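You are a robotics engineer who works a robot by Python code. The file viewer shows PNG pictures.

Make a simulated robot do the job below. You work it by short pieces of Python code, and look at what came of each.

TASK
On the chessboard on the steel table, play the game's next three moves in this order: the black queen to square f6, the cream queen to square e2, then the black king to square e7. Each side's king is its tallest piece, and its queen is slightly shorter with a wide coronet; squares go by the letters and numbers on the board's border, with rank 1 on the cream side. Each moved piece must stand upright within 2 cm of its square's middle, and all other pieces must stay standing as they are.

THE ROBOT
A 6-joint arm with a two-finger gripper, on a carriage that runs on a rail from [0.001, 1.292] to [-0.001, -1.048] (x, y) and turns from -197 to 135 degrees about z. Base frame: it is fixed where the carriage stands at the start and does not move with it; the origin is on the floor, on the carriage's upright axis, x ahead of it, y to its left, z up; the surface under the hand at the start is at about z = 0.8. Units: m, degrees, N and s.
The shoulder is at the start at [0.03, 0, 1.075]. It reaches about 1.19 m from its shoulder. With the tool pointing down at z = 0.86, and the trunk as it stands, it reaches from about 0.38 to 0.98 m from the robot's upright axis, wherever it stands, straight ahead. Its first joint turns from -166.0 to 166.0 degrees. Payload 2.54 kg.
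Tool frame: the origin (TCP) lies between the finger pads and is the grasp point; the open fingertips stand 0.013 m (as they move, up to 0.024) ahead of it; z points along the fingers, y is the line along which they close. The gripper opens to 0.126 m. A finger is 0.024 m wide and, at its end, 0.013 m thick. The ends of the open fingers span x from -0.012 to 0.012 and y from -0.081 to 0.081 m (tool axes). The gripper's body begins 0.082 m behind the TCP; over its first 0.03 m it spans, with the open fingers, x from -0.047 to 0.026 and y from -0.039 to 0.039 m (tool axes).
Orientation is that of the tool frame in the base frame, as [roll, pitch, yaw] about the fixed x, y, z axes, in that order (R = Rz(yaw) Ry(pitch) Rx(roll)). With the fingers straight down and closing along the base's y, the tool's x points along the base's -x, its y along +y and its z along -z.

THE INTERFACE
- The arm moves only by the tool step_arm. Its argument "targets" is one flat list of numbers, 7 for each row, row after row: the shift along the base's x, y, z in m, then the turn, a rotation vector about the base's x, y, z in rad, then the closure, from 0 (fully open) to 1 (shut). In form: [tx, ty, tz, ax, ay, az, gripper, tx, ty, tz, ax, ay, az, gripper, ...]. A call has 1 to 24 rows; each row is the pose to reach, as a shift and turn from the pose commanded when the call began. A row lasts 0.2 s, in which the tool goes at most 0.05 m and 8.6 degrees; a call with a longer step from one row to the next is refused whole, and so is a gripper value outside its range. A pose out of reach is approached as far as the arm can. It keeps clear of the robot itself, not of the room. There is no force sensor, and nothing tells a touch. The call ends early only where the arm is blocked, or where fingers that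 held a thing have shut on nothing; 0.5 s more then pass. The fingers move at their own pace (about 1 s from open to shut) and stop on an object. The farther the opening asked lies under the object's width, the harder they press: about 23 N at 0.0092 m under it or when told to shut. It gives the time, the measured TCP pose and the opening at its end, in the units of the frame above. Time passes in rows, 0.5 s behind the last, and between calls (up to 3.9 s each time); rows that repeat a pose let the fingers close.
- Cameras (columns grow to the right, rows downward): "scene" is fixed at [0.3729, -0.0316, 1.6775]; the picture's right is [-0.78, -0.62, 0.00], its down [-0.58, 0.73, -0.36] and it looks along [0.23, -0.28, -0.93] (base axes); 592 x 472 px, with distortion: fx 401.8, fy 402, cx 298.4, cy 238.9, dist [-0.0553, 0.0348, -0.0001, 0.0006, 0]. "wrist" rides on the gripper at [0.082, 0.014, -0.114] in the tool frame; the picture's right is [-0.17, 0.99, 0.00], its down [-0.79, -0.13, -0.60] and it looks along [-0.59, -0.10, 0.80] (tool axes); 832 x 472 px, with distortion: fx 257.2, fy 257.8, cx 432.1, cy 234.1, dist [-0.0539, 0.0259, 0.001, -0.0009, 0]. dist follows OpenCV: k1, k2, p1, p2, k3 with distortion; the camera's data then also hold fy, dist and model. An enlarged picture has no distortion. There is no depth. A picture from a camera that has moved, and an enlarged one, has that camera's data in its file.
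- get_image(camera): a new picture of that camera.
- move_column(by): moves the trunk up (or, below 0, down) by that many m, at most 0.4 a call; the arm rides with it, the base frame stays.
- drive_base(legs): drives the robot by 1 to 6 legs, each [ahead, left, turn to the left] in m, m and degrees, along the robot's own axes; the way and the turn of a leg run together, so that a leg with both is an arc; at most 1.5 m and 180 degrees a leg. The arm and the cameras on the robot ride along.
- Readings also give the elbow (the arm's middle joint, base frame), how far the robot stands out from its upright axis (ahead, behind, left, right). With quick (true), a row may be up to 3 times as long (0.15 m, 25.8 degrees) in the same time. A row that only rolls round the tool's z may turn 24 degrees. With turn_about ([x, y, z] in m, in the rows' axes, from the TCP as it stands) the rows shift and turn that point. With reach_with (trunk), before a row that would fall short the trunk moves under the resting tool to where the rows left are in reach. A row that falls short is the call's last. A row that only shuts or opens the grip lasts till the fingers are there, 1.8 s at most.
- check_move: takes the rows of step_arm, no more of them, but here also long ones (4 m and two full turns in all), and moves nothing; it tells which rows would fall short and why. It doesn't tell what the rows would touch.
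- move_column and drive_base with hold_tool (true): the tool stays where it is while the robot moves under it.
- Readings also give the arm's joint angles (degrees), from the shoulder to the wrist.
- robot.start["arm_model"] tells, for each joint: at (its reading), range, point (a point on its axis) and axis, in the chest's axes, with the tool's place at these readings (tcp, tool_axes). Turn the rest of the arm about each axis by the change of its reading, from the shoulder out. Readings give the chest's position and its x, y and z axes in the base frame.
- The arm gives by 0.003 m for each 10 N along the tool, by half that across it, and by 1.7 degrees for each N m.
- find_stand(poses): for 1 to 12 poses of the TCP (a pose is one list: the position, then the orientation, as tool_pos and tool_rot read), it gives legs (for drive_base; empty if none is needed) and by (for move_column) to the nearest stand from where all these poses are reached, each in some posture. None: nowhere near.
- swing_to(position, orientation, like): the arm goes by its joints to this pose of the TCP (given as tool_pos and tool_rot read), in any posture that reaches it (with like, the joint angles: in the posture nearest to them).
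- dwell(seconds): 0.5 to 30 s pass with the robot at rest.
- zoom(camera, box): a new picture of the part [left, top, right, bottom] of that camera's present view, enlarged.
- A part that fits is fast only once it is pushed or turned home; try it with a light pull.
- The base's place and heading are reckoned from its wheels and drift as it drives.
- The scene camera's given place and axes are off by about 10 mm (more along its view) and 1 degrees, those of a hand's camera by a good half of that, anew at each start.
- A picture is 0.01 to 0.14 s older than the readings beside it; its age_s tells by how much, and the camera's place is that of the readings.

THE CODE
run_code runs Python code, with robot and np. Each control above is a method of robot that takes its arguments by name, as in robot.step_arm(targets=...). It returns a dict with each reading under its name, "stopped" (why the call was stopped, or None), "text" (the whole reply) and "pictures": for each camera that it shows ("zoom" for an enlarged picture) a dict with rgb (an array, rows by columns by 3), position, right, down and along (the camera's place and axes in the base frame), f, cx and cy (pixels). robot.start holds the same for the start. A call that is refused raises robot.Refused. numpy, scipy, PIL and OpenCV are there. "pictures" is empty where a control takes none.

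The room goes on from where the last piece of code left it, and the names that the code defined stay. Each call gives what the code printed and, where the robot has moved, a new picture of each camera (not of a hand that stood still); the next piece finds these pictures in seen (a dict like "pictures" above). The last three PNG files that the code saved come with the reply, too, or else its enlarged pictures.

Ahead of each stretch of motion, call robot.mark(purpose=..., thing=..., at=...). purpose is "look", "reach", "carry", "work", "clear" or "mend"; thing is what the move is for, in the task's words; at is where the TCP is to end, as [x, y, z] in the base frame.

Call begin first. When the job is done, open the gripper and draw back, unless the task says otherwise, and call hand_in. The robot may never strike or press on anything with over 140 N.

Request:
begin()

```text
The code runs in /workdir/runs/start0.
t: 0.0
tool_pos: [0.5197, -0.4434, 1.0175]
tool_rot: [180.0, 0.0, 180.0]
width: 0.1248
joint angles: [42.2, 28.0, 0.0, 121.8, 0.0, 90.0, -42.2]
elbow: [0.1845, -0.1422, 1.4705]
trunk travel left (down, up): [-0.295, 0.195]
robot x, y, heading: [0.0012, 0.0021, 0.1]
stands out: [0.573, 0.238, 1.523, 1.278]
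chest position: [-0.0006, -0.0003, 1.0755]
chest axes: [[1.0, 0.0, 0.0], [0.0, 1.0, 0.0], [0.0, 0.0, 1.0]]
at 0 s; pictures: scene, wrist
```

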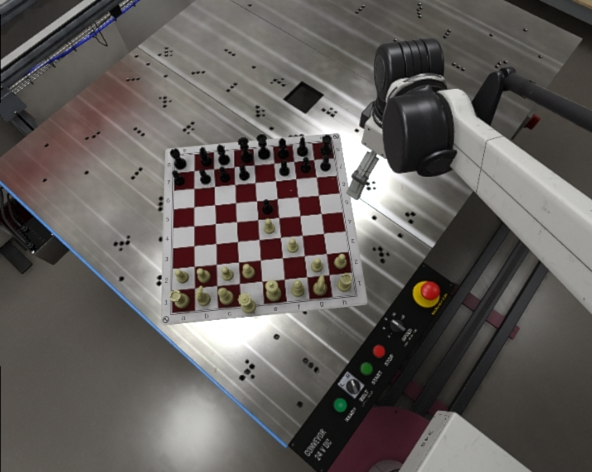

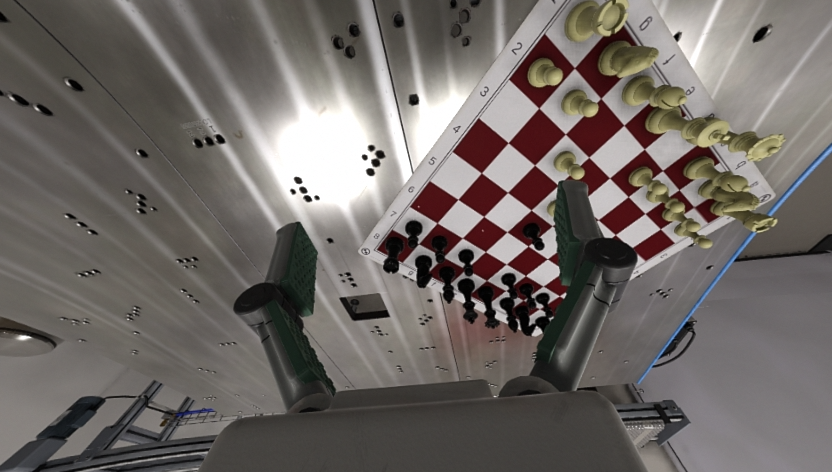

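```python
import cv2, pickle
from PIL import Image
print({k:v for k,v in robot.start.items() if k not in('pictures',)})
for k,p in robot.start['pictures'].items(): print(k,{a:b for a,b in p.items() if a!='rgb'})
z1=robot.zoom(camera='scene',box=[150,115,390,335])['pictures']['zoom']
print({a:b for a,b in z1.items() if a!='rgb'}, z1['rgb'].shape)
z2=robot.zoom(camera='scene',box=[210,120,310,200])['pictures']['zoom']
z3=robot.zoom(camera='scene',box=[210,245,310,325])['pictures']['zoom']
for n,z in (('z1',z1),('z2',z2),('z3',z3)): Image.fromarray(z['rgb']).save(n+'.png')
```

```text
{'stopped': None, 'text': 't: 0.0\ntool_pos: [0.5197, -0.4434, 1.0175]\ntool_rot: [180.0, 0.0, 180.0]\nwidth: 0.1248\njoint angles: [42.2, 28.0, 0.0, 121.8, 0.0, 90.0, -42.2]\nelbow: [0.1845, -0.1422, 1.4705]\ntrunk travel left (down, up): [-0.295, 0.195]\nrobot x, y, heading: [0.0012, 0.0021, 0.1]\nstands out: [0.573, 0.238, 1.523, 1.278]\nchest position: [-0.0006, -0.0003, 1.0755]\nchest axes: [[1.0, 0.0, 0.0], [0.0, 1.0, 0.0], [0.0, 0.0, 1.0]]', 't': 0.0, 'tool_pos': [0.5197, -0.4434, 1.0175], 'tool_rot': [180.0, 0.0, 180.0], 'width': 0.1248, 'joint angles': [42.2, 28.0, 0.0, 121.8, 0.0, 90.0, -42.2], 'elbow': [0.1845, -0.1422, 1.4705], 'trunk travel left (down, up)': [-0.295, 0.195], 'robot x, y, heading': [0.0012, 0.0021, 0.1], 'stands out': [0.573, 0.238, 1.523, 1.278], 'chest position': [-0.0006, -0.0003, 1.0755], 'chest axes': [[1.0, 0.0, 0.0], [0.0, 1.0, 0.0], [0.0, 0.0, 1.0]], 'arm_model': {'at': [42.17, 27.98, 0.0, 121.77, 0.0, 90.0, -42.17], 'range': [[-164.0, 164.0], [-52.0, 84.0], [0.0, 0.0], [28.0, 167.0], [-164.0, 164.0], [-115.0, 115.0], [-172.0, 172.0]], 'point': [[0.03, 0.0, -0.178], [0.03, 0.0, 0.0], [0.0766, -0.0423, 0.1185], [0.1855, -0.1408, 0.3949], [0.4456, -0.3764, 0.1776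], [0.5197, -0.4436, 0.1776], [0.5197, -0.4436, 0.1126]], 'axis': [[0.0, 0.0, -1.0], [0.0, 0.0, 0.0], [0.0, 0.0, 0.0], [0.0, 0.0, 0.0], [0.7412, -0.6713, 0.0], [0.6713, 0.7412, -0.0001], [0.0, -0.0001, -1.0]], 'slides': [False, False, False, False, False, False, False], 'tcp': [0.5197, -0.4436, -0.0581], 'tool_axes': [[-1.0, 0.0, 0.0], [0.0, 1.0, -0.0001], [0.0, -0.0001, -1.0]]}}
scene {'position': array([ 0.3729, -0.0316,  1.6775]), 'right': array([-0.7845, -0.6201,  0.    ]), 'down': array([-0.5778,  0.731 , -0.3629]), 'along': array([ 0.2251, -0.2847, -0.9318]), 'f': 401.8, 'cx': 298.4, 'cy': 238.9, 'fy': 402.0, 'dist': array([-0.0553,  0.0348, -0.0001,  0.0006,  0.    ]), 'model': 'radial', 'age_s': 0.092}
wrist {'position': array([ 0.4365, -0.432 ,  1.1305]), 'right': array([ 0.1651,  0.9863, -0.0013]), 'down': array([ 0.7911, -0.1316,  0.5974]), 'along': array([ 0.589 , -0.0996, -0.802 ]), 'f': 257.2, 'cx': 432.1, 'cy': 234.1, 'fy': 257.8, 'dist': array([-0.0539,  0.0259,  0.001 , -0.0009,  0.    ]), 'model': 'radial', 'age_s': 0.114}
{'position': array([ 0.3729, -0.0316,  1.6775]), 'right': array([-0.7845, -0.6201,  0.    ]), 'down': array([-0.5778,  0.731 , -0.3629]), 'along': array([ 0.2251, -0.2847, -0.9318]), 'f': 860.8, 'cx': 358.1, 'cy': 268.2, 'age_s': 0.092} (476, 592, 3)
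at 0 s; pictures: z1.png, z2.png, z3.png
```

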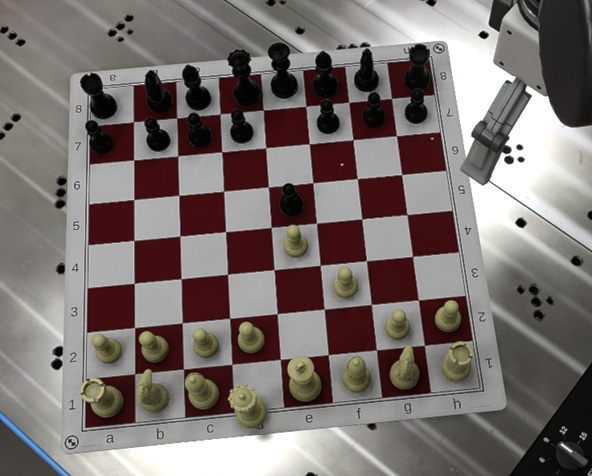

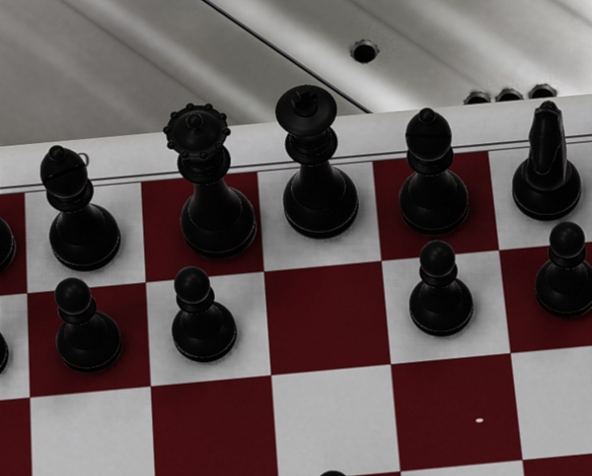

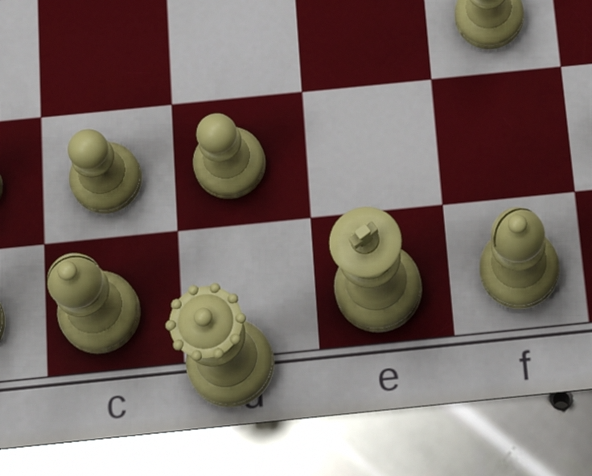

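```python
w1=robot.zoom(camera='wrist',box=[350,0,800,345])['pictures']['zoom']
w2=robot.zoom(camera='wrist',box=[370,205,570,345])['pictures']['zoom']
w3=robot.zoom(camera='wrist',box=[600,60,810,250])['pictures']['zoom']
for n,z in (('w1',w1),('w2',w2),('w3',w3)):
    Image.fromarray(z['rgb']).save(n+'.png'); print({a:b for a,b in z.items() if a!='rgb'}, z['rgb'].shape)
```

```text
{'position': array([ 0.4365, -0.432 ,  1.1305]), 'right': array([ 0.1651,  0.9863, -0.0013]), 'down': array([ 0.7911, -0.1316,  0.5974]), 'along': array([ 0.589 , -0.0996, -0.802 ]), 'f': 344.0, 'cx': 225.6, 'cy': 322.5, 'age_s': 0.114} (474, 832, 3)
{'position': array([ 0.4365, -0.432 ,  1.1305]), 'right': array([ 0.1651,  0.9863, -0.0013]), 'down': array([ 0.7911, -0.1316,  0.5974]), 'along': array([ 0.589 , -0.0996, -0.802 ]), 'f': 855.4, 'cx': 285.8, 'cy': 98.3, 'age_s': 0.114} (474, 832, 3)
{'position': array([ 0.4365, -0.432 ,  1.1305]), 'right': array([ 0.1651,  0.9863, -0.0013]), 'down': array([ 0.7911, -0.1316,  0.5974]), 'along': array([ 0.589 , -0.0996, -0.802 ]), 'f': 623.0, 'cx': -249.2, 'cy': 434.5, 'age_s': 0.114} (474, 832, 3)
at 0 s; pictures: w1.png, w2.png, w3.png
```

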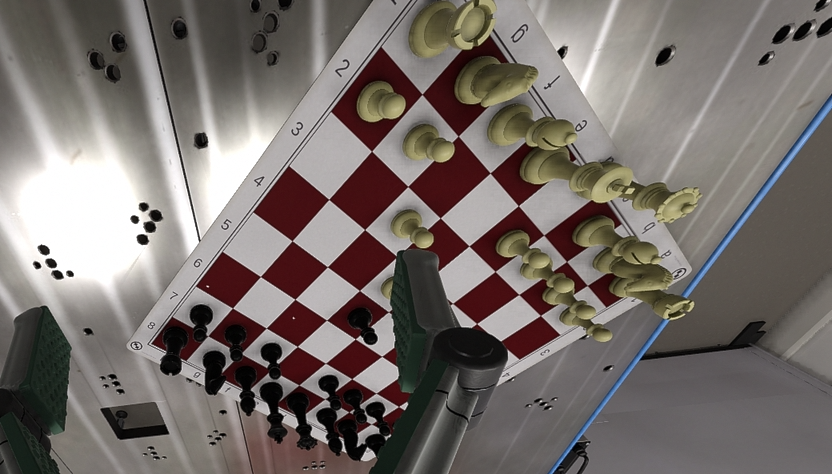

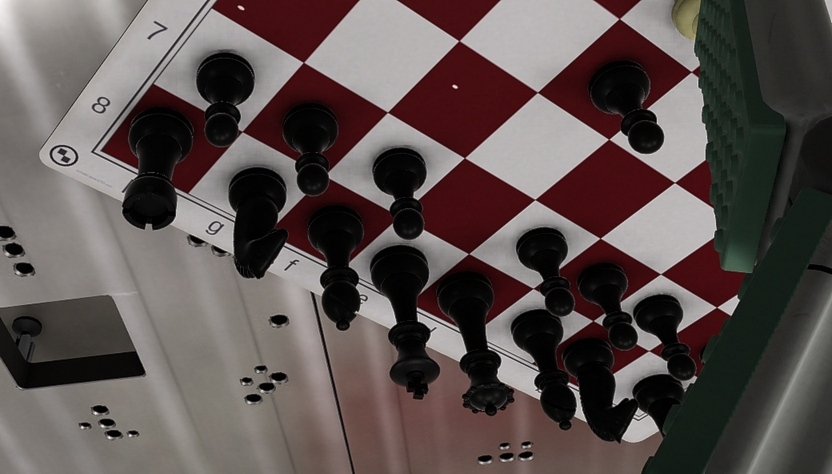

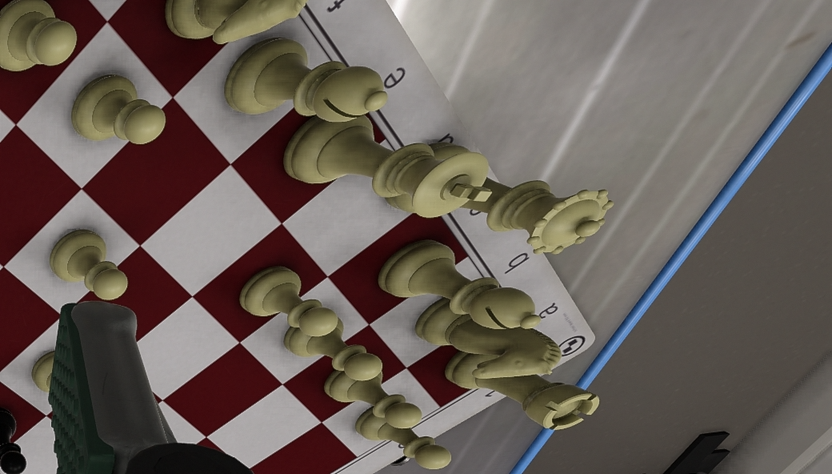

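```python
from scipy.optimize import least_squares
from scipy.spatial.transform import Rotation as Rot
def corners(pic,uv,px,win=4):
    H,_=cv2.findHomography(np.float32(uv),np.float32(px))
    g=pic['rgb'][:,:,1].astype(np.float32)
    for it in range(3):
        U=[];P=[]
        for u in range(1,8):
            for v in range(1,8):
                hp=lambda a,b: cv2.perspectiveTransform(np.float32([[[a,b]]]),H)[0,0]
                p=hp(u,v)
                if not(10<p[0]<g.shape[1]-10 and 10<p[1]<g.shape[0]-10): continue
                ok=True
                for du in(-1,1):
                    for dv in (-1,1):
                        for (a,b) in((.1,.1),(.18,.1),(.1,.18)):
                            q=hp(u+du*a,v+dv*b)
                            if not(0<=q[0]<g.shape[1]-1 and 0<=q[1]<g.shape[0]-1): ok=False;continue
                            c=pic['rgb'][int(round(q[1])),int(round(q[0]))].astype(float)
                            dark=(int(u+du*.5)+int(v+dv*.5))%2==0
                            if dark: ok&=(c[0]>1.8*c[1] and c[0]>35)
                            else: ok&=(c[2]>85 and c[2]>.85*c[0])
                if not ok: continue
                q=cv2.cornerSubPix(g,np.float32([[p]]),(win,win),(-1,-1),(3,50,.001))[0,0]
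                if np.linalg.norm(q-p)<4: U.append((u,v));P.append(q)
        H,m=cv2.findHomography(np.float32(U),np.float32(P),cv2.RANSAC,1.0)
    m=m.ravel()>0
    U=np.array(U,float)[m];P=np.array(P,float)[m]
    e=cv2.perspectiveTransform(U[None],H)[0]-P
    print(len(U),e.std())
    return U,P,H
U1,P1,H1=corners(z1,[(0,0),(8,0),(0,8),(8,8)],[(85,428),(479,388),(91,90),(432,61)])
U2,P2,H2=corners(w1,[(7,1),(7,2),(7,3),(7,4),(6,2),(5,2),(6,3),(7,6)],[(423,95),(372,151),(329,200),(292,240),(409,187),(441,218),(366,232),(232,309)])
def camR(p): 
    R=np.array([p['right'],p['down'],p['along']]).T
    u,s,vt=np.linalg.svd(R); return u@vt
def proj(p,X,d=np.zeros(6)):
    R=camR(p)@Rot.from_rotvec(d[3:]).as_matrix(); c=p['position']+camR(p)@d[:3]
    Y=(np.atleast_2d(X)-c)@R
    if 'dist' in p:
        K=np.array([[p['f'],0,p['cx']],[0,p['fy'],p['cy']],[0,0,1]])
        return cv2.projectPoints(Y,np.zeros(3),np.zeros(3),K,np.array(p['dist']))[0][:,0]
    return np.c_[p['f']*Y[:,0]/Y[:,2]+p['cx'],p['f']*Y[:,1]/Y[:,2]+p['cy']]
def B(b,U,h=0):
    U=np.atleast_2d(U)-4; c,s=np.cos(b[3]),np.sin(b[3])
    return np.c_[b[0]+b[4]*(c*U[:,0]-s*U[:,1]),b[1]+b[4]*(s*U[:,0]+c*U[:,1]),np.full(len(U),b[2]+h)]
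def res(x):
    b=x[:5];ds=x[5:11];dw=x[11:17]
    return np.r_[((proj(z1,B(b,U1),ds)-P1)/.3).ravel(),((proj(w1,B(b,U2),dw)-P2)/.3).ravel(),ds/np.array([.006,.006,.012,.01,.01,.01]),dw/np.array([.0035,.0035,.006,.006,.006,.006])]
x0=np.r_[.65,-.25,.8,np.radians(-146),.05,np.zeros(12)]
r=least_squares(res,x0,x_scale=np.r_[[.01]*5,[.01]*12]); x=r.x
np.set_printoptions(precision=4,suppress=True,linewidth=150)
print(x[:5],np.degrees(x[3]),x[5:11],x[11:],r.cost)
print(np.sqrt(np.diag(np.linalg.inv(r.jac.T@r.jac))))
```

```text
44 0.11895668190848373
30 0.06932721550010834
[ 0.7021 -0.2772  0.7995 -2.3647  0.0513] -135.48766087372516 [ 0.0019 -0.0028 -0.0045  0.0032 -0.0101 -0.0048] [ 0.001  -0.0005  0.0014 -0.0081  0.008   0.0099] 13.083191973557836
[0.006  0.0037 0.0082 0.005  0.0009 0.0044 0.0036 0.0105 0.0015 0.0023 0.0047 0.0033 0.0031 0.0053 0.0011 0.0031 0.004 ]
at 0 s; pictures: none, as the robot has not moved
```

```python
b=x[:5];ds=x[5:11];dw=x[11:17]
def ray(p,px,d):
    R=camR(p)@Rot.from_rotvec(d[3:]).as_matrix(); c=p['position']+camR(p)@d[:3]
    if 'dist' in p:
        K=np.array([[p['f'],0,p['cx']],[0,p['fy'],p['cy']],[0,0,1]])
        n=cv2.undistortPoints(np.float64([[px]]),K,np.array(p['dist']))[0,0]
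    else: n=[(px[0]-p['cx'])/p['f'],(px[1]-p['cy'])/p['f']]
    v=R@np.r_[n,1]; return c,v/np.linalg.norm(v)
def tri(rs):
    A=sum(np.eye(3)-np.outer(v,v) for c,v in rs); y=sum((np.eye(3)-np.outer(v,v))@c for c,v in rs)
    X=np.linalg.solve(A,y); return X,[round(np.linalg.norm(np.cross(X-c,v)),4) for c,v in rs]
def onz(p,px,d,z):
    c,v=ray(p,px,d); return c+v*(z-c[2])/v[2]
def toB(X):
    c,s=np.cos(b[3]),np.sin(b[3]); d=X[:2]-b[:2]
    return np.array([(c*d[0]+s*d[1])/b[4]+4,(-s*d[0]+c*d[1])/b[4]+4,X[2]-b[2]])
obs={'bq':((z2,(196,119)),(w2,(491,411))),'bk':((z2,(304,95)),(w2,(419,396))),'cq':((z3,(203,317)),(w3,(587,228))),
'ck':((z3,(363,234)),(w3,(485,195))),'bb_f':((z2,(428,114)),(w2,(342,325))),'bb_c':((z2,(56,152)),(w2,(565,425))),
'bp_d':((z2,(191,284)),(w2,(560,302))),'bp_f':((z2,(437,258)),(w2,(408,224))),'cb_c':((z3,(67,270)),(w3,(531,321))),'cb_f':((z3,(518,222)),(w3,(376,100))),'cp_d':((z3,(216,134)),(w3,(319,321)))}
for k,(s,w) in obs.items():
    X,e=tri([ray(*s,ds),ray(*w,dw)]); print(k,X,e,toB(X))
for k,p,px in(('bq',z2,(218,222)),('bk',z2,(320,202)),('cq',z3,(230,363))):
    print(k,toB(onz(p,px,ds,b[2]+.005)))
for k,p,a,c_,h in (('cq coronet',z3,(166,324),(246,319),.075),('cq base',z3,(186,363),(274,363),.005),('bk crown',z2,(275,110),(336,110),.078),('pawn base',z3,(192,162),(265,162),.005)):
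    print(k,np.linalg.norm(onz(p,a,ds,b[2]+h)-onz(p,c_,ds,b[2]+h)))
w4=robot.zoom(camera='wrist',box=[440,270,520,335])['pictures']['zoom']
w5=robot.zoom(camera='wrist',box=[670,95,795,180])['pictures']['zoom']
Image.fromarray((255*(w4['rgb']/255.)**.55).astype(np.uint8)).save('w4.png');Image.fromarray(w5['rgb']).save('w5.png')
z4=robot.zoom(camera='scene',box=[320,70,460,210])['pictures']['zoom'];Image.fromarray(z4['rgb']).save('z4.png')
```

```text
bq [ 0.8376 -0.3912  0.8804] [np.float64(0.0001), np.float64(0.0001)] [3.6742 7.4383 0.0809]
bk [ 0.8088 -0.4256  0.8856] [np.float64(0.0009), np.float64(0.0009)] [4.5466 7.5226 0.0861]
cq [ 0.5801 -0.1055  0.8784] [np.float64(0.0003), np.float64(0.0003)] [ 3.3483 -0.0582  0.079 ]
ck [ 0.5548 -0.1616  0.885 ] [np.float64(0.0007), np.float64(0.0007)] [4.4678 0.3757 0.0856]
bb_f [ 0.7717 -0.458   0.8681] [np.float64(0.0), np.float64(0.0)] [5.5047 7.4651 0.0686]
bb_c [ 0.8796 -0.3495  0.8671] [np.float64(0.0001), np.float64(0.0001)] [2.52   7.4337 0.0676]
bp_d [ 0.8082 -0.347   0.841 ] [np.float64(0.0), np.float64(0.0)] [3.4791 6.422  0.0415]
bp_f [ 0.7369 -0.4199  0.841 ] [np.float64(0.0002), np.float64(0.0002)] [5.4679 6.4599 0.0415]
cb_c [ 0.6316 -0.089   0.8672] [np.float64(0.0002), np.float64(0.0002)] [2.4073 0.4166 0.0677]
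cb_f [ 0.5181 -0.202   0.8673] [np.float64(0.0001), np.float64(0.0001)] [5.5316 0.4368 0.0678]
cp_d [ 0.632  -0.1636  0.8406] [np.float64(0.0002), np.float64(0.0002)] [3.4221 1.461  0.0411]
bq [3.6592 7.4531 0.005 ]
bk [4.5339 7.561  0.005 ]
cq [ 3.3559 -0.0721  0.005 ]
cq coronet 0.02774402224589791
cq base 0.03298153086786561
bk crown 0.024834169662666696
pawn base 0.028246651985213797
at 0 s; pictures: w4.png, w5.png, z4.png
```

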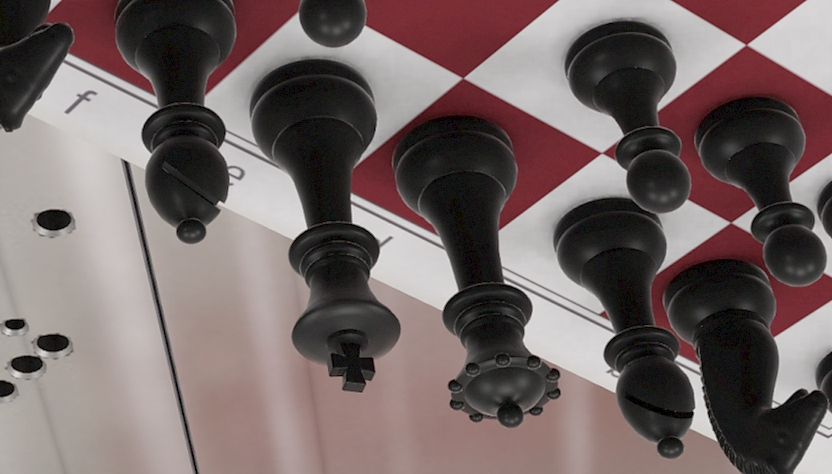

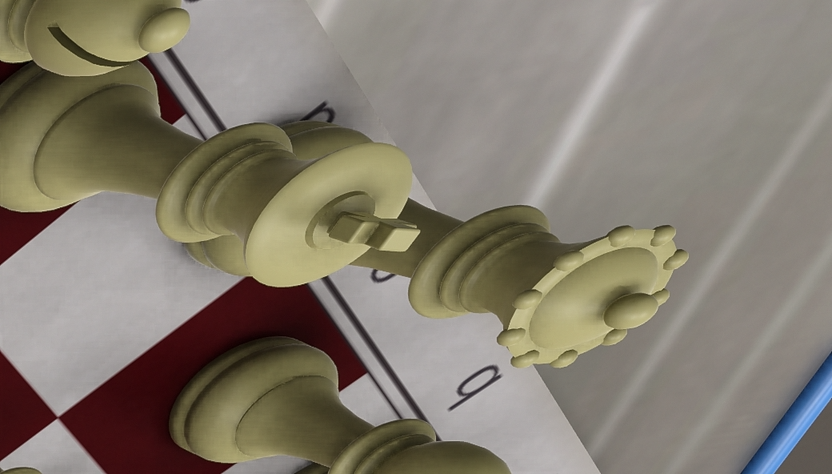

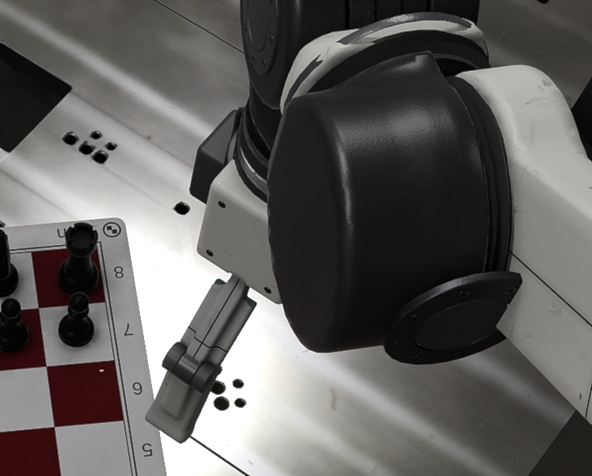

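```python
cmd={'p':np.array(robot.start['tool_pos']),'yaw':0.,'g':0.}
def ease(t): return t*t*(3-2*t)
def mkrows(P,Y,G):
    rows=[]
    for p,y,g in zip(P,Y,G): rows+=[*(np.array(p)-cmd['p']),0,0,np.radians(y-cmd['yaw']),g]
    return [float(v) for v in rows]
def run(P,Y=None,G=None):
    n=len(P); Y=[cmd['yaw']]*n if Y is None else Y; G=[cmd['g']]*n if G is None else G
    r=robot.step_arm(targets=mkrows(P,Y,G))
    cmd.update(p=np.array(P[-1],float),yaw=Y[-1],g=G[-1]); print(r['text'],r['stopped'],'cmd',cmd); return r
def line(p,n,yaw=None,g=None):
    s=ease(np.arange(1,n+1)/n); yaw=cmd['yaw'] if yaw is None else yaw; g=cmd['g'] if g is None else g
    return [cmd['p']+(np.array(p)-cmd['p'])*t for t in s],[cmd['yaw']+(yaw-cmd['yaw'])*t for t in s],[cmd['g']+(g-cmd['g'])*t for t in s]
T=[[.8376,-.3912,.95],[.8376,-.3912,.875],[.8376,-.3912,.98],[.58,-.1055,.98],[.58,-.1055,.875],[.8088,-.4256,.98],[.8088,-.4256,.875]]
c=robot.check_move(targets=mkrows(T,[44.5]*7,[.6]*7));print(c['text'])
```

```text
every row is in reach
at 0 s; pictures: scene, wrist
```

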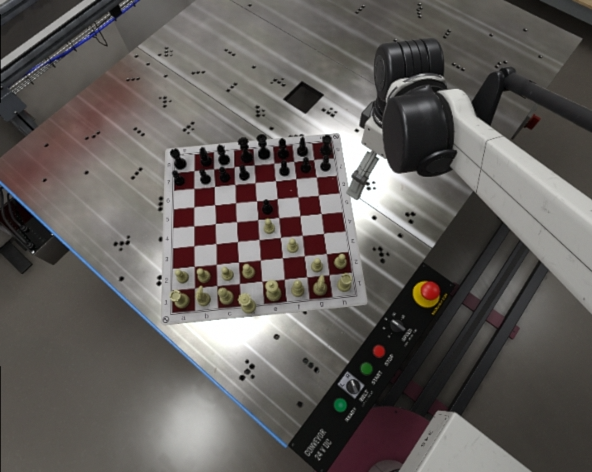

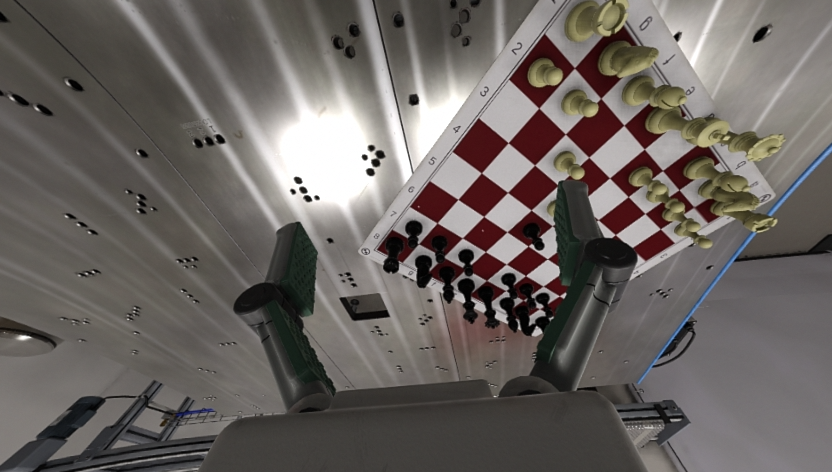

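```python
robot.mark(purpose='reach',thing='black queen',at=[.8376,-.3912,.874])
r1=run(*line([.8376,-.3912,.945],12,44.5,.6))
wa=robot.get_image(camera='wrist')['pictures']['wrist']
a1=robot.zoom(camera='wrist',box=[300,0,800,340])['pictures']['zoom']
a2=robot.zoom(camera='wrist',box=[340,100,530,250])['pictures']['zoom']
def save(n,z,g=1): Image.fromarray((255*(z['rgb']/255.)**g).astype(np.uint8)).save(n+'.png')
save('a1',a1);save('a2',a2,.6)
```

```text
t: 2.9
tool_pos: [0.8383, -0.3908, 0.9445]
tool_rot: [179.8, 0.1, -135.4]
width: 0.0506
joint angles: [25.9, 62.7, 0.0, 104.0, 0.1, 90.1, -70.5]
elbow: [0.3837, -0.1756, 1.281]
joints allow a turn about the tool's z of: [240.0, -100.0]
trunk travel left (down, up): [-0.295, 0.195]
robot x, y, heading: [0.0012, 0.0021, 0.1]
stands out: [0.888, 0.237, 1.523, 1.278]
chest position: [-0.0005, -0.0003, 1.0755]
chest axes: [[1.0, 0.0, -0.0001], [0.0, 1.0, 0.0001], [0.0001, -0.0001, 1.0]] None cmd {'p': array([ 0.8376, -0.3912,  0.945 ]), 'yaw': np.float64(44.5), 'g': np.float64(0.6)}
at 3 s; pictures: scene, wrist, a1.png, a2.png
```

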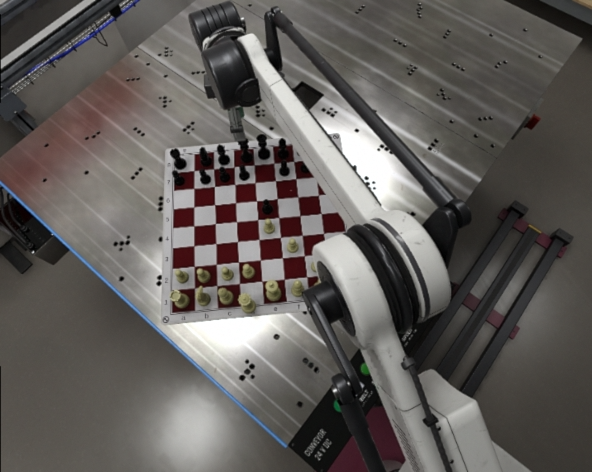

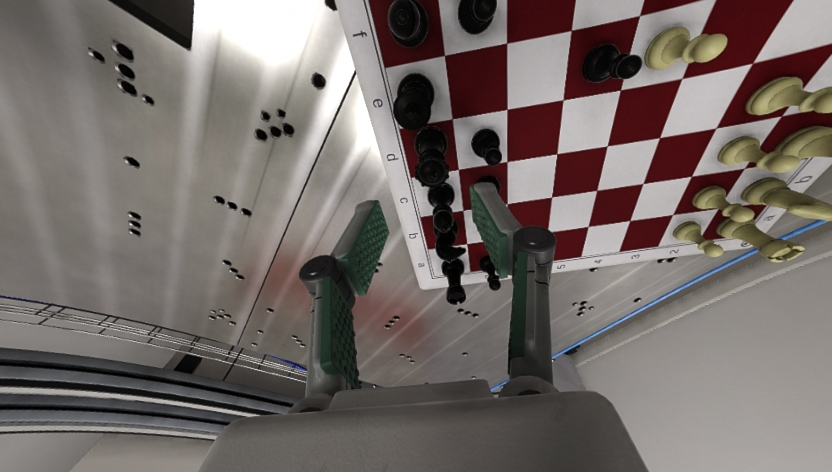

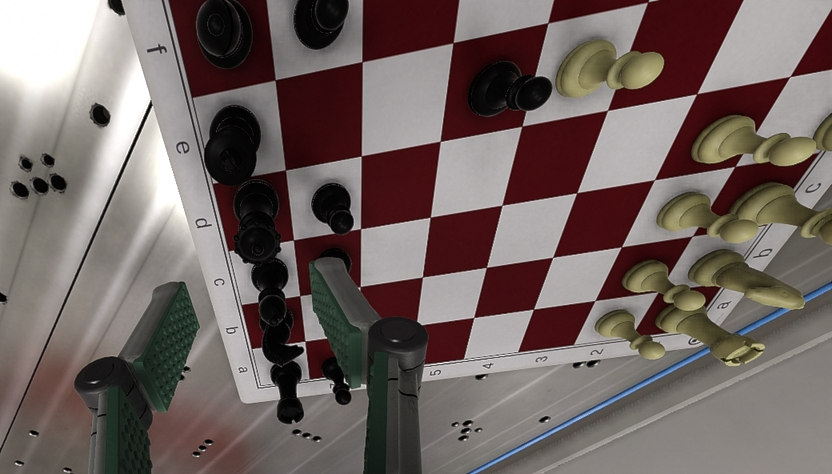

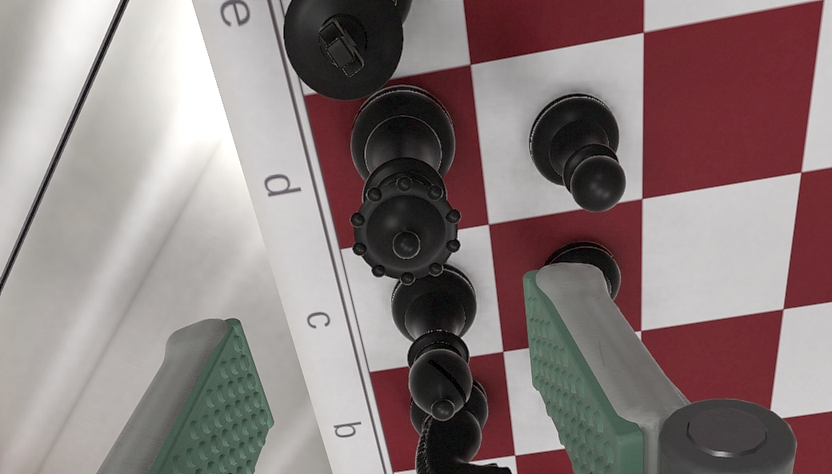

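```python
U3,P3,H3=corners(a1,[(4,7),(4,6),(4,5),(5,7),(5,6),(3,6),(3,5),(3,4),(2,4)],[(286,169),(362,156),(440,141),(276,80),(363,62),(361,228),(431,217),(504,205),(487,268)])
WV=[(w1,U2,P2),(a1,U3,P3)]
def fit():
    global b,ds,dw,dv
    def res(x):
        b=x[:5];ds=x[5:11];dw=x[11:17];dv=x[17:].reshape(-1,6)
        o=[((proj(z1,B(b,U1),ds)-P1)/.3).ravel(),ds/np.array([.006,.006,.012,.01,.01,.01]),dw/np.array([.0035,.0035,.006,.007,.007,.007])]
        for (p,U,P),d in zip(WV,dv): o+=[((proj(p,B(b,U),dw+d)-P)/.3).ravel(),d/np.array([.0004]*3+[.0012]*3)]
        return np.concatenate(o)
    r=least_squares(res,np.r_[b,ds,dw,np.zeros(6*len(WV))],x_scale=.01);x=r.x
    b=x[:5];ds=x[5:11];dw=x[11:17];dv=x[17:].reshape(-1,6)
    print(b,np.degrees(b[3]),ds,dw,r.cost);print(dv);print(np.sqrt(np.diag(np.linalg.inv(r.jac.T@r.jac)))[:17])
fit()
for k,px in (('bq',(406,244)),('bk',(340,50)),('bp_d',(598,183)),('bb_c',(443,410))):
    s,w=obs[k]; X,e=tri([ray(*s,ds),ray(*w,dw+dv[0]),ray(a2,px,dw+dv[1])]); print(k,X,e,toB(X))
print('coronet',tri([ray(a2,(406,230),dw+dv[1]),ray(w4,(504,388),dw+dv[0]),ray(z2,(196,131),ds)]))
print('crown',tri([ray(a2,(344,38),dw+dv[1]),ray(w4,(346,330),dw+dv[0]),ray(z2,(305.5,111),ds)]))
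# finger tips as a check
Rt=Rot.from_euler('xyz',r1['tool_rot'],degrees=True).as_matrix();pt=np.array(r1['tool_pos'])
for px in ((240,319),(273,423),(524,272),(533,388)):
    print([ (onz(a2,px,dw,pt[2]-h)-pt)@Rt for h in(.02,.024)])
```

```text
21 0.12249731622971095
[ 0.6973 -0.281   0.8066 -2.3668  0.0503] -135.60744029786036 [ 0.0051 -0.0058  0.006   0.0034 -0.0092 -0.0029] [ 0.0004 -0.0003  0.0003 -0.0089  0.007   0.0114] 18.733716986870128
[[ 0.     -0.     -0.      0.0004 -0.0001  0.0003]
 [-0.      0.      0.     -0.0006  0.0003  0.    ]]
[0.0015 0.0017 0.0047 0.005  0.0003 0.002  0.0022 0.0054 0.0015 0.0023 0.0047 0.0026 0.0028 0.004  0.0011 0.0031 0.004 ]
bq [ 0.8308 -0.3934  0.8855] [np.float64(0.0004), np.float64(0.0003), np.float64(0.0004)] [3.6662 7.4514 0.0789]
bk [ 0.8031 -0.4276  0.8898] [np.float64(0.0013), np.float64(0.0009), np.float64(0.0008)] [4.5354 7.553  0.0832]
bp_d [ 0.8015 -0.3499  0.8471] [np.float64(0.0001), np.float64(0.0003), np.float64(0.0003)] [3.4781 6.4276 0.0404]
bb_c [ 0.8716 -0.3523  0.873 ] [np.float64(0.0002), np.float64(0.0001), np.float64(0.0001)] [2.5177 7.4357 0.0664]
coronet (array([ 0.8314, -0.393 ,  0.8774]), [np.float64(0.0003), np.float64(0.0002), np.float64(0.0002)])
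crown (array([ 0.8039, -0.4278,  0.8762]), [np.float64(0.0001), np.float64(0.0001), np.float64(0.0002)])
[array([ 0.0154, -0.0281,  0.0199]), array([ 0.0133, -0.0294,  0.0239])]
[array([-0.0097, -0.0287,  0.0199]), array([-0.0125, -0.03  ,  0.0239])]
[array([0.0155, 0.0258, 0.0201]), array([0.0134, 0.0261, 0.0241])]
[array([-0.0107,  0.0254,  0.0201]), array([-0.0136,  0.0258,  0.0241])]
at 3 s; pictures: none, as the robot has not moved
```

```python
f1=robot.zoom(camera='wrist',box=[290,170,570,310])['pictures']['zoom'];save('f1',f1,.7)
f2=robot.zoom(camera='scene',box=[200,90,280,170])['pictures']['zoom'];save('f2',f2,.7)
im=cv2.resize(np.array(Image.open('f1.png')),None,fx=1.6,fy=1.6,interpolation=cv2.INTER_CUBIC)
im2=np.array(Image.open('f2.png'))
for sx in(-1,1):
  for sy in(-1,1):
    for zz in (.0225,0,-.0225):
        X=pt+Rt@np.array([sx*.012,sy*.0253,zz])
        q=proj(f1,X,dw)[0]*1.6; cv2.circle(im,(int(q[0]),int(q[1])),3,(255,255,0),-1)
        q=proj(f2,X,ds)[0]; cv2.circle(im2,(int(q[0]),int(q[1])),2,(255,255,0),-1)
Image.fromarray(im).save('f1.png');Image.fromarray(im2).save('f2.png')
```

```text
at 3 s; pictures: f1.png, f2.png
```

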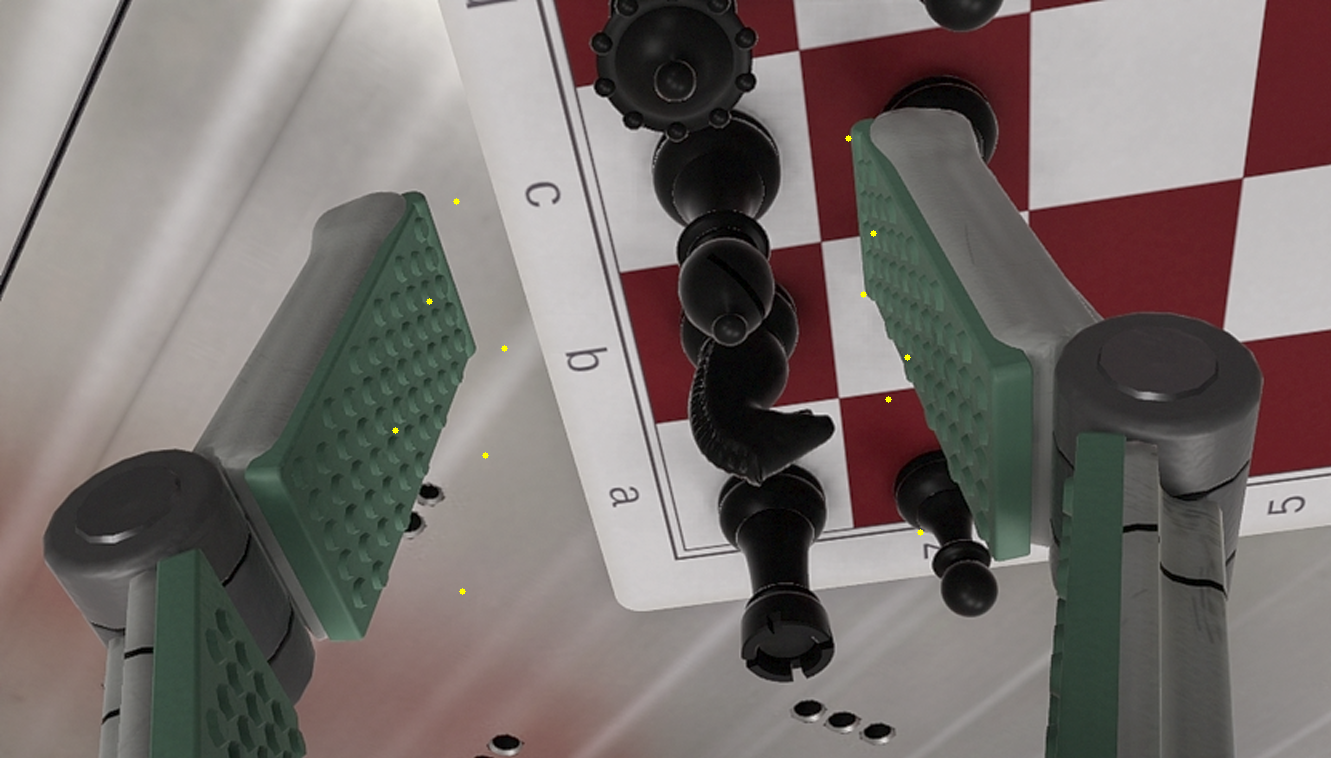

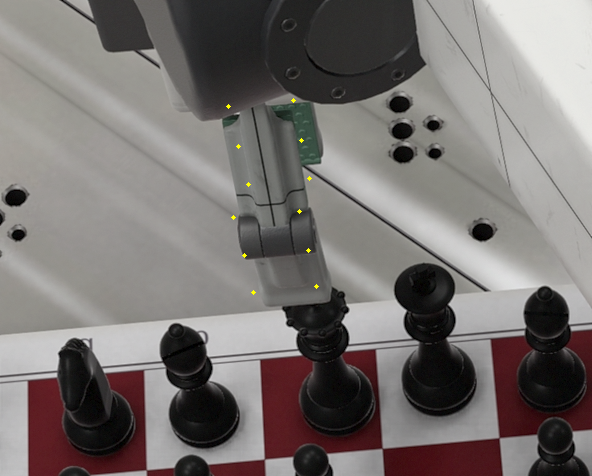

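```python
padpx=np.array([(424,194),(475,351),(272,462),(362,640),(851,124),(864,290),(995,362),(997,561)])/1.6
Rt1,pt1=Rt.copy(),pt.copy()
def pads(q): return np.array([pt1+Rt1@np.array([sx*q[0],sy*q[1],z]) for sy in(-1,1) for z in(q[2],q[3]) for sx in(1,-1)])
q0=np.array([.012,.0263,.022,-.022])
def fit():
    global b,ds,dw,dv
    def res(x):
        b=x[:5];ds=x[5:11];dw=x[11:17];q=x[17:21];dv=x[21:].reshape(-1,6)
        o=[((proj(z1,B(b,U1),ds)-P1)/.3).ravel(),ds/np.array([.006,.006,.012,.01,.01,.01]),dw/np.array([.0035,.0035,.006,.007,.007,.007]),
           ((proj(f1,pads(q),dw)-padpx)/2.5).ravel(),(q-q0)/np.array([.0005,.001,.0015,.02])]
        for (p,U,P),d in zip(WV,dv): o+=[((proj(p,B(b,U),dw+d)-P)/.3).ravel(),d/np.array([.0004]*3+[.0012]*3)]
        return np.concatenate(o)
    r=least_squares(res,np.r_[b,ds,dw,q0,np.zeros(6*len(WV))],x_scale=.01);x=r.x
    b=x[:5];ds=x[5:11];dw=x[11:17];dv=x[21:].reshape(-1,6)
    print(b,np.degrees(b[3]),ds,dw,x[17:21],r.cost);print(np.sqrt(np.diag(np.linalg.inv(r.jac.T@r.jac)))[:17])
fit()
for k,px in (('bq',(406,244)),('bk',(340,50)),('bp_d',(598,183)),('bb_c',(443,410))):
    s,w=obs[k]; X,e=tri([ray(*s,ds),ray(*w,dw+dv[0]),ray(a2,px,dw+dv[1])]); print(k,X,e,toB(X))
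BQ=tri([ray(a2,(406,230),dw+dv[1]),ray(w4,(504,388),dw+dv[0]),ray(z2,(196,131),ds)])[0]
BK=tri([ray(a2,(344,38),dw+dv[1]),ray(w4,(346,330),dw+dv[0]),ray(z2,(305.5,111),ds)])[0]
print(BQ,toB(BQ),BK,toB(BK))
```

```text
[ 0.7001 -0.2787  0.8033 -2.3569  0.0501] -135.04194414995393 [ 0.0048 -0.0058  0.0137  0.0033 -0.0127 -0.0121] [ 0.0013  0.0017  0.0073 -0.0072  0.0131  0.0039] [ 0.0123  0.0299  0.0218 -0.0287] 215.11551602389937
[0.0009 0.0005 0.0025 0.003  0.0001 0.0016 0.0016 0.0029 0.0015 0.0018 0.0029 0.0003 0.0009 0.0026 0.0011 0.0021 0.0025]
bq [ 0.8342 -0.3893  0.8818] [np.float64(0.0004), np.float64(0.0003), np.float64(0.0004)] [3.6655 7.4522 0.0785]
bk [ 0.8069 -0.4236  0.8861] [np.float64(0.0013), np.float64(0.0008), np.float64(0.0007)] [4.5346 7.554  0.0828]
bp_d [ 0.8045 -0.3463  0.8435] [np.float64(0.0001), np.float64(0.0002), np.float64(0.0002)] [3.4778 6.428  0.0402]
bb_c [ 0.8743 -0.348   0.8693] [np.float64(0.0001), np.float64(0.0001), np.float64(0.0002)] [2.5172 7.4362 0.066 ]
[ 0.8347 -0.3889  0.8737] [3.6532 7.4554 0.0703] [ 0.8077 -0.4238  0.8725] [4.527  7.5673 0.0692]
at 3 s; pictures: none, as the robot has not moved
```

```python
def pads(q): return np.array([pt1+Rt1@np.array([sx*q[0],sy*yy,z]) for sy in(-1,1) for z,yy in((q[2],q[1]),(q[3],q[4])) for sx in(1,-1)])
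q0=np.array([.012,.0263,.022,-.022,.028])
def fit():
    global b,ds,dw,dv
    def res(x):
        b=x[:5];ds=x[5:11];dw=x[11:17];q=x[17:22];dv=x[22:].reshape(-1,6)
        o=[((proj(z1,B(b,U1),ds)-P1)/.3).ravel(),ds/np.array([.006,.006,.012,.01,.01,.01]),dw/np.array([.0035,.0035,.006,.007,.007,.007]),
           ((proj(f1,pads(q),dw)-padpx)/2.5).ravel(),(q-q0)/np.array([.0005,.0015,.0015,.02,.01])]
        for (p,U,P),d in zip(WV,dv): o+=[((proj(p,B(b,U),dw+d)-P)/.3).ravel(),d/np.array([.0004]*3+[.0012]*3)]
        return np.concatenate(o)
    r=least_squares(res,np.r_[b,ds,dw,q0,np.zeros(6*len(WV))],x_scale=.01);x=r.x
    b=x[:5];ds=x[5:11];dw=x[11:17];dv=x[22:].reshape(-1,6)
    print(b,np.degrees(b[3]),ds,dw,x[17:22],r.cost);print(np.sqrt(np.diag(np.linalg.inv(r.jac.T@r.jac)))[:17]);print((proj(f1,pads(x[17:22]),dw)-padpx).ravel())
fit()
def est():
    global BQ,BK
    for k,px in (('bq',(406,244)),('bk',(340,50)),('bp_d',(598,183)),('bb_c',(443,410))):
        s,w=obs[k]; X,e=tri([ray(*s,ds),ray(*w,dw+dv[0]),ray(a2,px,dw+dv[1])]); print(k,X,e,toB(X))
    BQ=tri([ray(a2,(406,230),dw+dv[1]),ray(w4,(504,388),dw+dv[0]),ray(z2,(196,131),ds)])[0]
    BK=tri([ray(a2,(344,38),dw+dv[1]),ray(w4,(346,330),dw+dv[0]),ray(z2,(305.5,111),ds)])[0]
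    print(BQ,toB(BQ),BK,toB(BK))
est()
```

```text
[ 0.698  -0.2794  0.8063 -2.3631  0.0501] -135.3963797389837 [ 0.0045 -0.0056  0.0104  0.0033 -0.0105 -0.0063] [ 0.002   0.0006  0.0029 -0.0087  0.0092  0.0086] [ 0.0127  0.027   0.0219 -0.0275  0.0335] 21.973356825472386
[0.001  0.0006 0.0026 0.0032 0.0001 0.0016 0.0016 0.003  0.0015 0.0018 0.0031 0.0004 0.0009 0.0028 0.0011 0.0022 0.0026]
[-0.7641 -1.3079  0.8699 -0.8496  0.7403  1.4488 -0.8183 -1.4317 -0.6004  0.0277  0.8976  1.8846 -0.1564  1.4259  0.1618 -1.2625]
bq [ 0.8314 -0.3908  0.8848] [np.float64(0.0004), np.float64(0.0003), np.float64(0.0004)] [3.6663 7.4515 0.0786]
bk [ 0.8039 -0.425   0.8891] [np.float64(0.0013), np.float64(0.0009), np.float64(0.0008)] [4.5355 7.553  0.0829]
bp_d [ 0.802  -0.3477  0.8465] [np.float64(0.0001), np.float64(0.0003), np.float64(0.0003)] [3.4782 6.4277 0.0403]
bb_c [ 0.8718 -0.3498  0.8723] [np.float64(0.0002), np.float64(0.0001), np.float64(0.0001)] [2.5178 7.4357 0.0661]
[ 0.8319 -0.3905  0.8767] [3.654  7.4547 0.0704] [ 0.8047 -0.4252  0.8756] [4.5277 7.5664 0.0693]
at 3 s; pictures: none, as the robot has not moved
```

```python
robot.mark(purpose='reach',thing='black queen',at=[.8319,-.3905,.874])
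tgt=np.array([.8314,-.3908,.8745])
P=[np.r_[cmd['p'][:2]+(tgt[:2]-cmd['p'][:2])*a,cmd['p'][2]+(tgt[2]-cmd['p'][2])*c] for a,c in((.5,.12),(.9,.38),(1,.68),(1,.9),(1,1))]
r2=run(P)
g1=robot.zoom(camera='wrist',box=[290,150,570,330])['pictures']['zoom'];save('g1',g1,.6)
g2=robot.zoom(camera='scene',box=[205,110,295,190])['pictures']['zoom'];save('g2',g2,.6)
g3=robot.zoom(camera='wrist',box=[380,0,832,340])['pictures']['zoom'];save('g3',g3)
```

```text
t: 4.4
tool_pos: [0.8296, -0.3912, 0.8743]
tool_rot: [179.8, 0.2, -135.5]
width: 0.0506
joint angles: [26.1, 65.6, 0.0, 111.3, 0.2, 90.0, -70.6]
elbow: [0.3956, -0.1774, 1.2599]
joints allow a turn about the tool's z of: [240.0, -100.0]
trunk travel left (down, up): [-0.295, 0.195]
robot x, y, heading: [0.0012, 0.0021, 0.1]
stands out: [0.882, 0.238, 1.523, 1.278]
chest position: [-0.0006, -0.0003, 1.0755]
chest axes: [[1.0, 0.0, 0.0], [0.0, 1.0, 0.0], [0.0, 0.0, 1.0]] None cmd {'p': array([ 0.8314, -0.3908,  0.8745]), 'yaw': np.float64(44.5), 'g': np.float64(0.6)}
at 4 s; pictures: scene, wrist, g1.png, g2.png, g3.png
```

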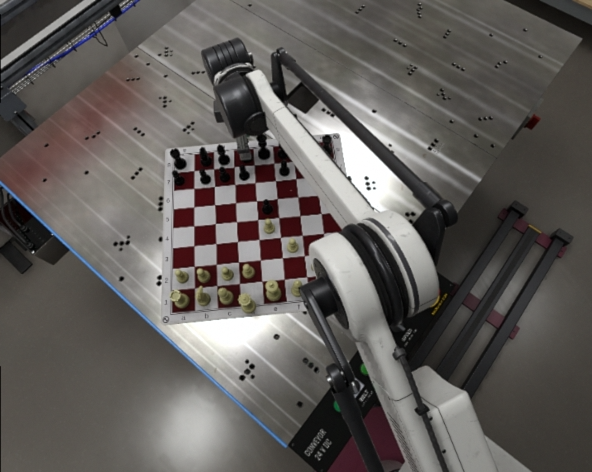

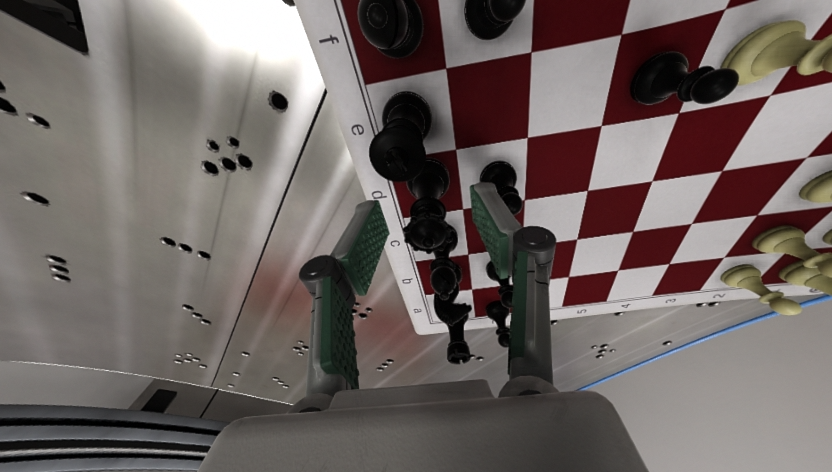

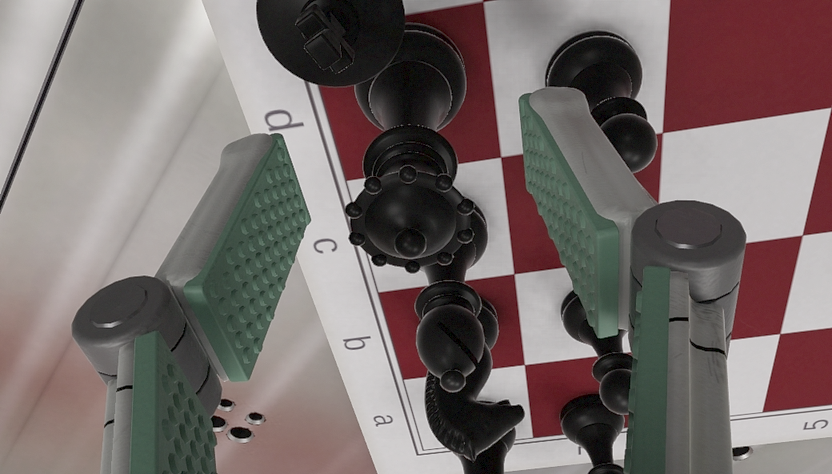

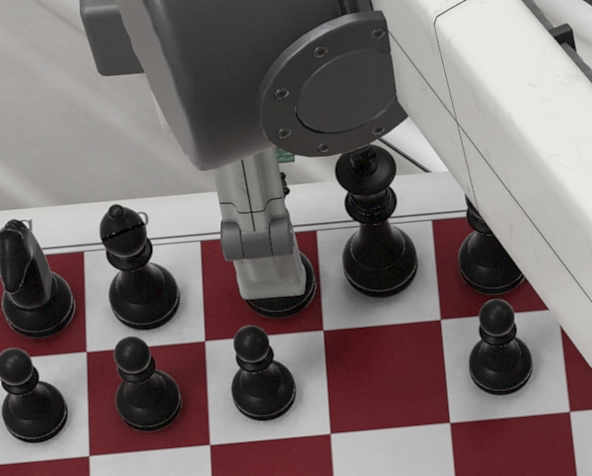

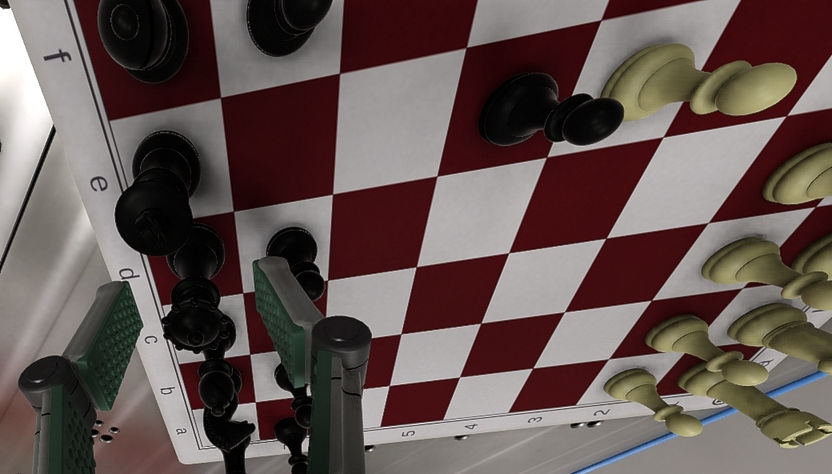

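```python
def addview(p):
    uv=np.array([(u,v) for u in range(1,8) for v in range(1,8)],float)
    X=B(b,uv); px=proj(p,X,dw); ok=((X-p['position'])@p['along']>.05)&(px[:,0]>0)&(px[:,0]<832)&(px[:,1]>0)&(px[:,1]<474)
    U,P,H=corners(p,uv[ok],px[ok]); WV.append((p,U,P)); fit()
addview(g3);est()
def tool(r): return Rot.from_euler('xyz',r['tool_rot'],degrees=True).as_matrix(),np.array(r['tool_pos'])
Rt,pt=tool(r2)
X=onz(g1,(410,218),dw,BQ[2]);print(X,(X-pt)@Rt)
print('collar',tri([ray(g1,(411,165),dw+dv[2]),ray(w4,(487,311),dw+dv[0]),(BQ,np.array([0,0,1.]))]))
print('f6',B(b,[5.5,5.5]),'e2',B(b,[4.5,1.5]),'e7',B(b,[4.5,6.5]))
```

```text
20 0.1207811000609583
[ 0.698  -0.2791  0.8063 -2.3627  0.0502] -135.37239300016938 [ 0.0046 -0.0053  0.0091  0.0033 -0.0107 -0.0067] [ 0.0019  0.0006  0.0025 -0.0088  0.0098  0.0085] [ 0.0127  0.0271  0.0219 -0.0276  0.0336] 28.55162790229089
[0.0009 0.0005 0.0025 0.0032 0.0001 0.0016 0.0016 0.0029 0.0015 0.0018 0.003  0.0004 0.0009 0.0027 0.0009 0.0021 0.0026]
[-0.7879 -1.3056  0.8034 -0.8662  0.8125  1.4608 -0.8127 -1.4462 -0.6382  0.0767  0.8147  1.8915 -0.0855  1.4626  0.1606 -1.2906]
bq [ 0.8316 -0.3906  0.8849] [np.float64(0.0003), np.float64(0.0003), np.float64(0.0004)] [3.6667 7.4517 0.0786]
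bk [ 0.8041 -0.4248  0.8893] [np.float64(0.0013), np.float64(0.0009), np.float64(0.0008)] [4.536 7.553 0.083]
bp_d [ 0.8022 -0.3474  0.8466] [np.float64(0.0001), np.float64(0.0003), np.float64(0.0003)] [3.4785 6.4277 0.0403]
bb_c [ 0.872  -0.3495  0.8724] [np.float64(0.0002), np.float64(0.0001), np.float64(0.0001)] [2.5179 7.436  0.0661]
[ 0.8321 -0.3903  0.8768] [3.6543 7.4548 0.0705] [ 0.8048 -0.4251  0.8757] [4.5282 7.5664 0.0694]
[ 0.8319 -0.3907  0.8768] [-0.0019 -0.0012 -0.0025]
collar (array([ 0.8321, -0.3903,  0.8557]), [np.float64(0.0002), np.float64(0.0002), np.float64(0.0)])
f6 [[ 0.6973 -0.3855  0.8063]] e2 [[ 0.592  -0.2074  0.8063]] e7 [[ 0.7683 -0.386   0.8063]]
at 4 s; pictures: none, as the robot has not moved
```

```python
r3=run([cmd['p']],G=[.84])
g4=robot.zoom(camera='wrist',box=[290,150,570,330])['pictures']['zoom'];save('g4',g4,.6)
```

```text
t: 5.1
tool_pos: [0.8296, -0.3912, 0.8742]
tool_rot: [179.8, 0.2, -135.5]
width: 0.0197
joint angles: [26.1, 65.6, 0.0, 111.3, 0.2, 90.0, -70.6]
elbow: [0.3956, -0.1774, 1.2599]
joints allow a turn about the tool's z of: [240.0, -100.0]
trunk travel left (down, up): [-0.295, 0.195]
robot x, y, heading: [0.0012, 0.0021, 0.1]
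stands out: [0.882, 0.238, 1.523, 1.278]
chest position: [-0.0006, -0.0003, 1.0755]
chest axes: [[1.0, 0.0, 0.0], [0.0, 1.0, 0.0], [0.0, 0.0, 1.0]] None cmd {'p': array([ 0.8314, -0.3908,  0.8745]), 'yaw': np.float64(44.5), 'g': 0.84}
at 5 s; pictures: scene, wrist, g4.png
```

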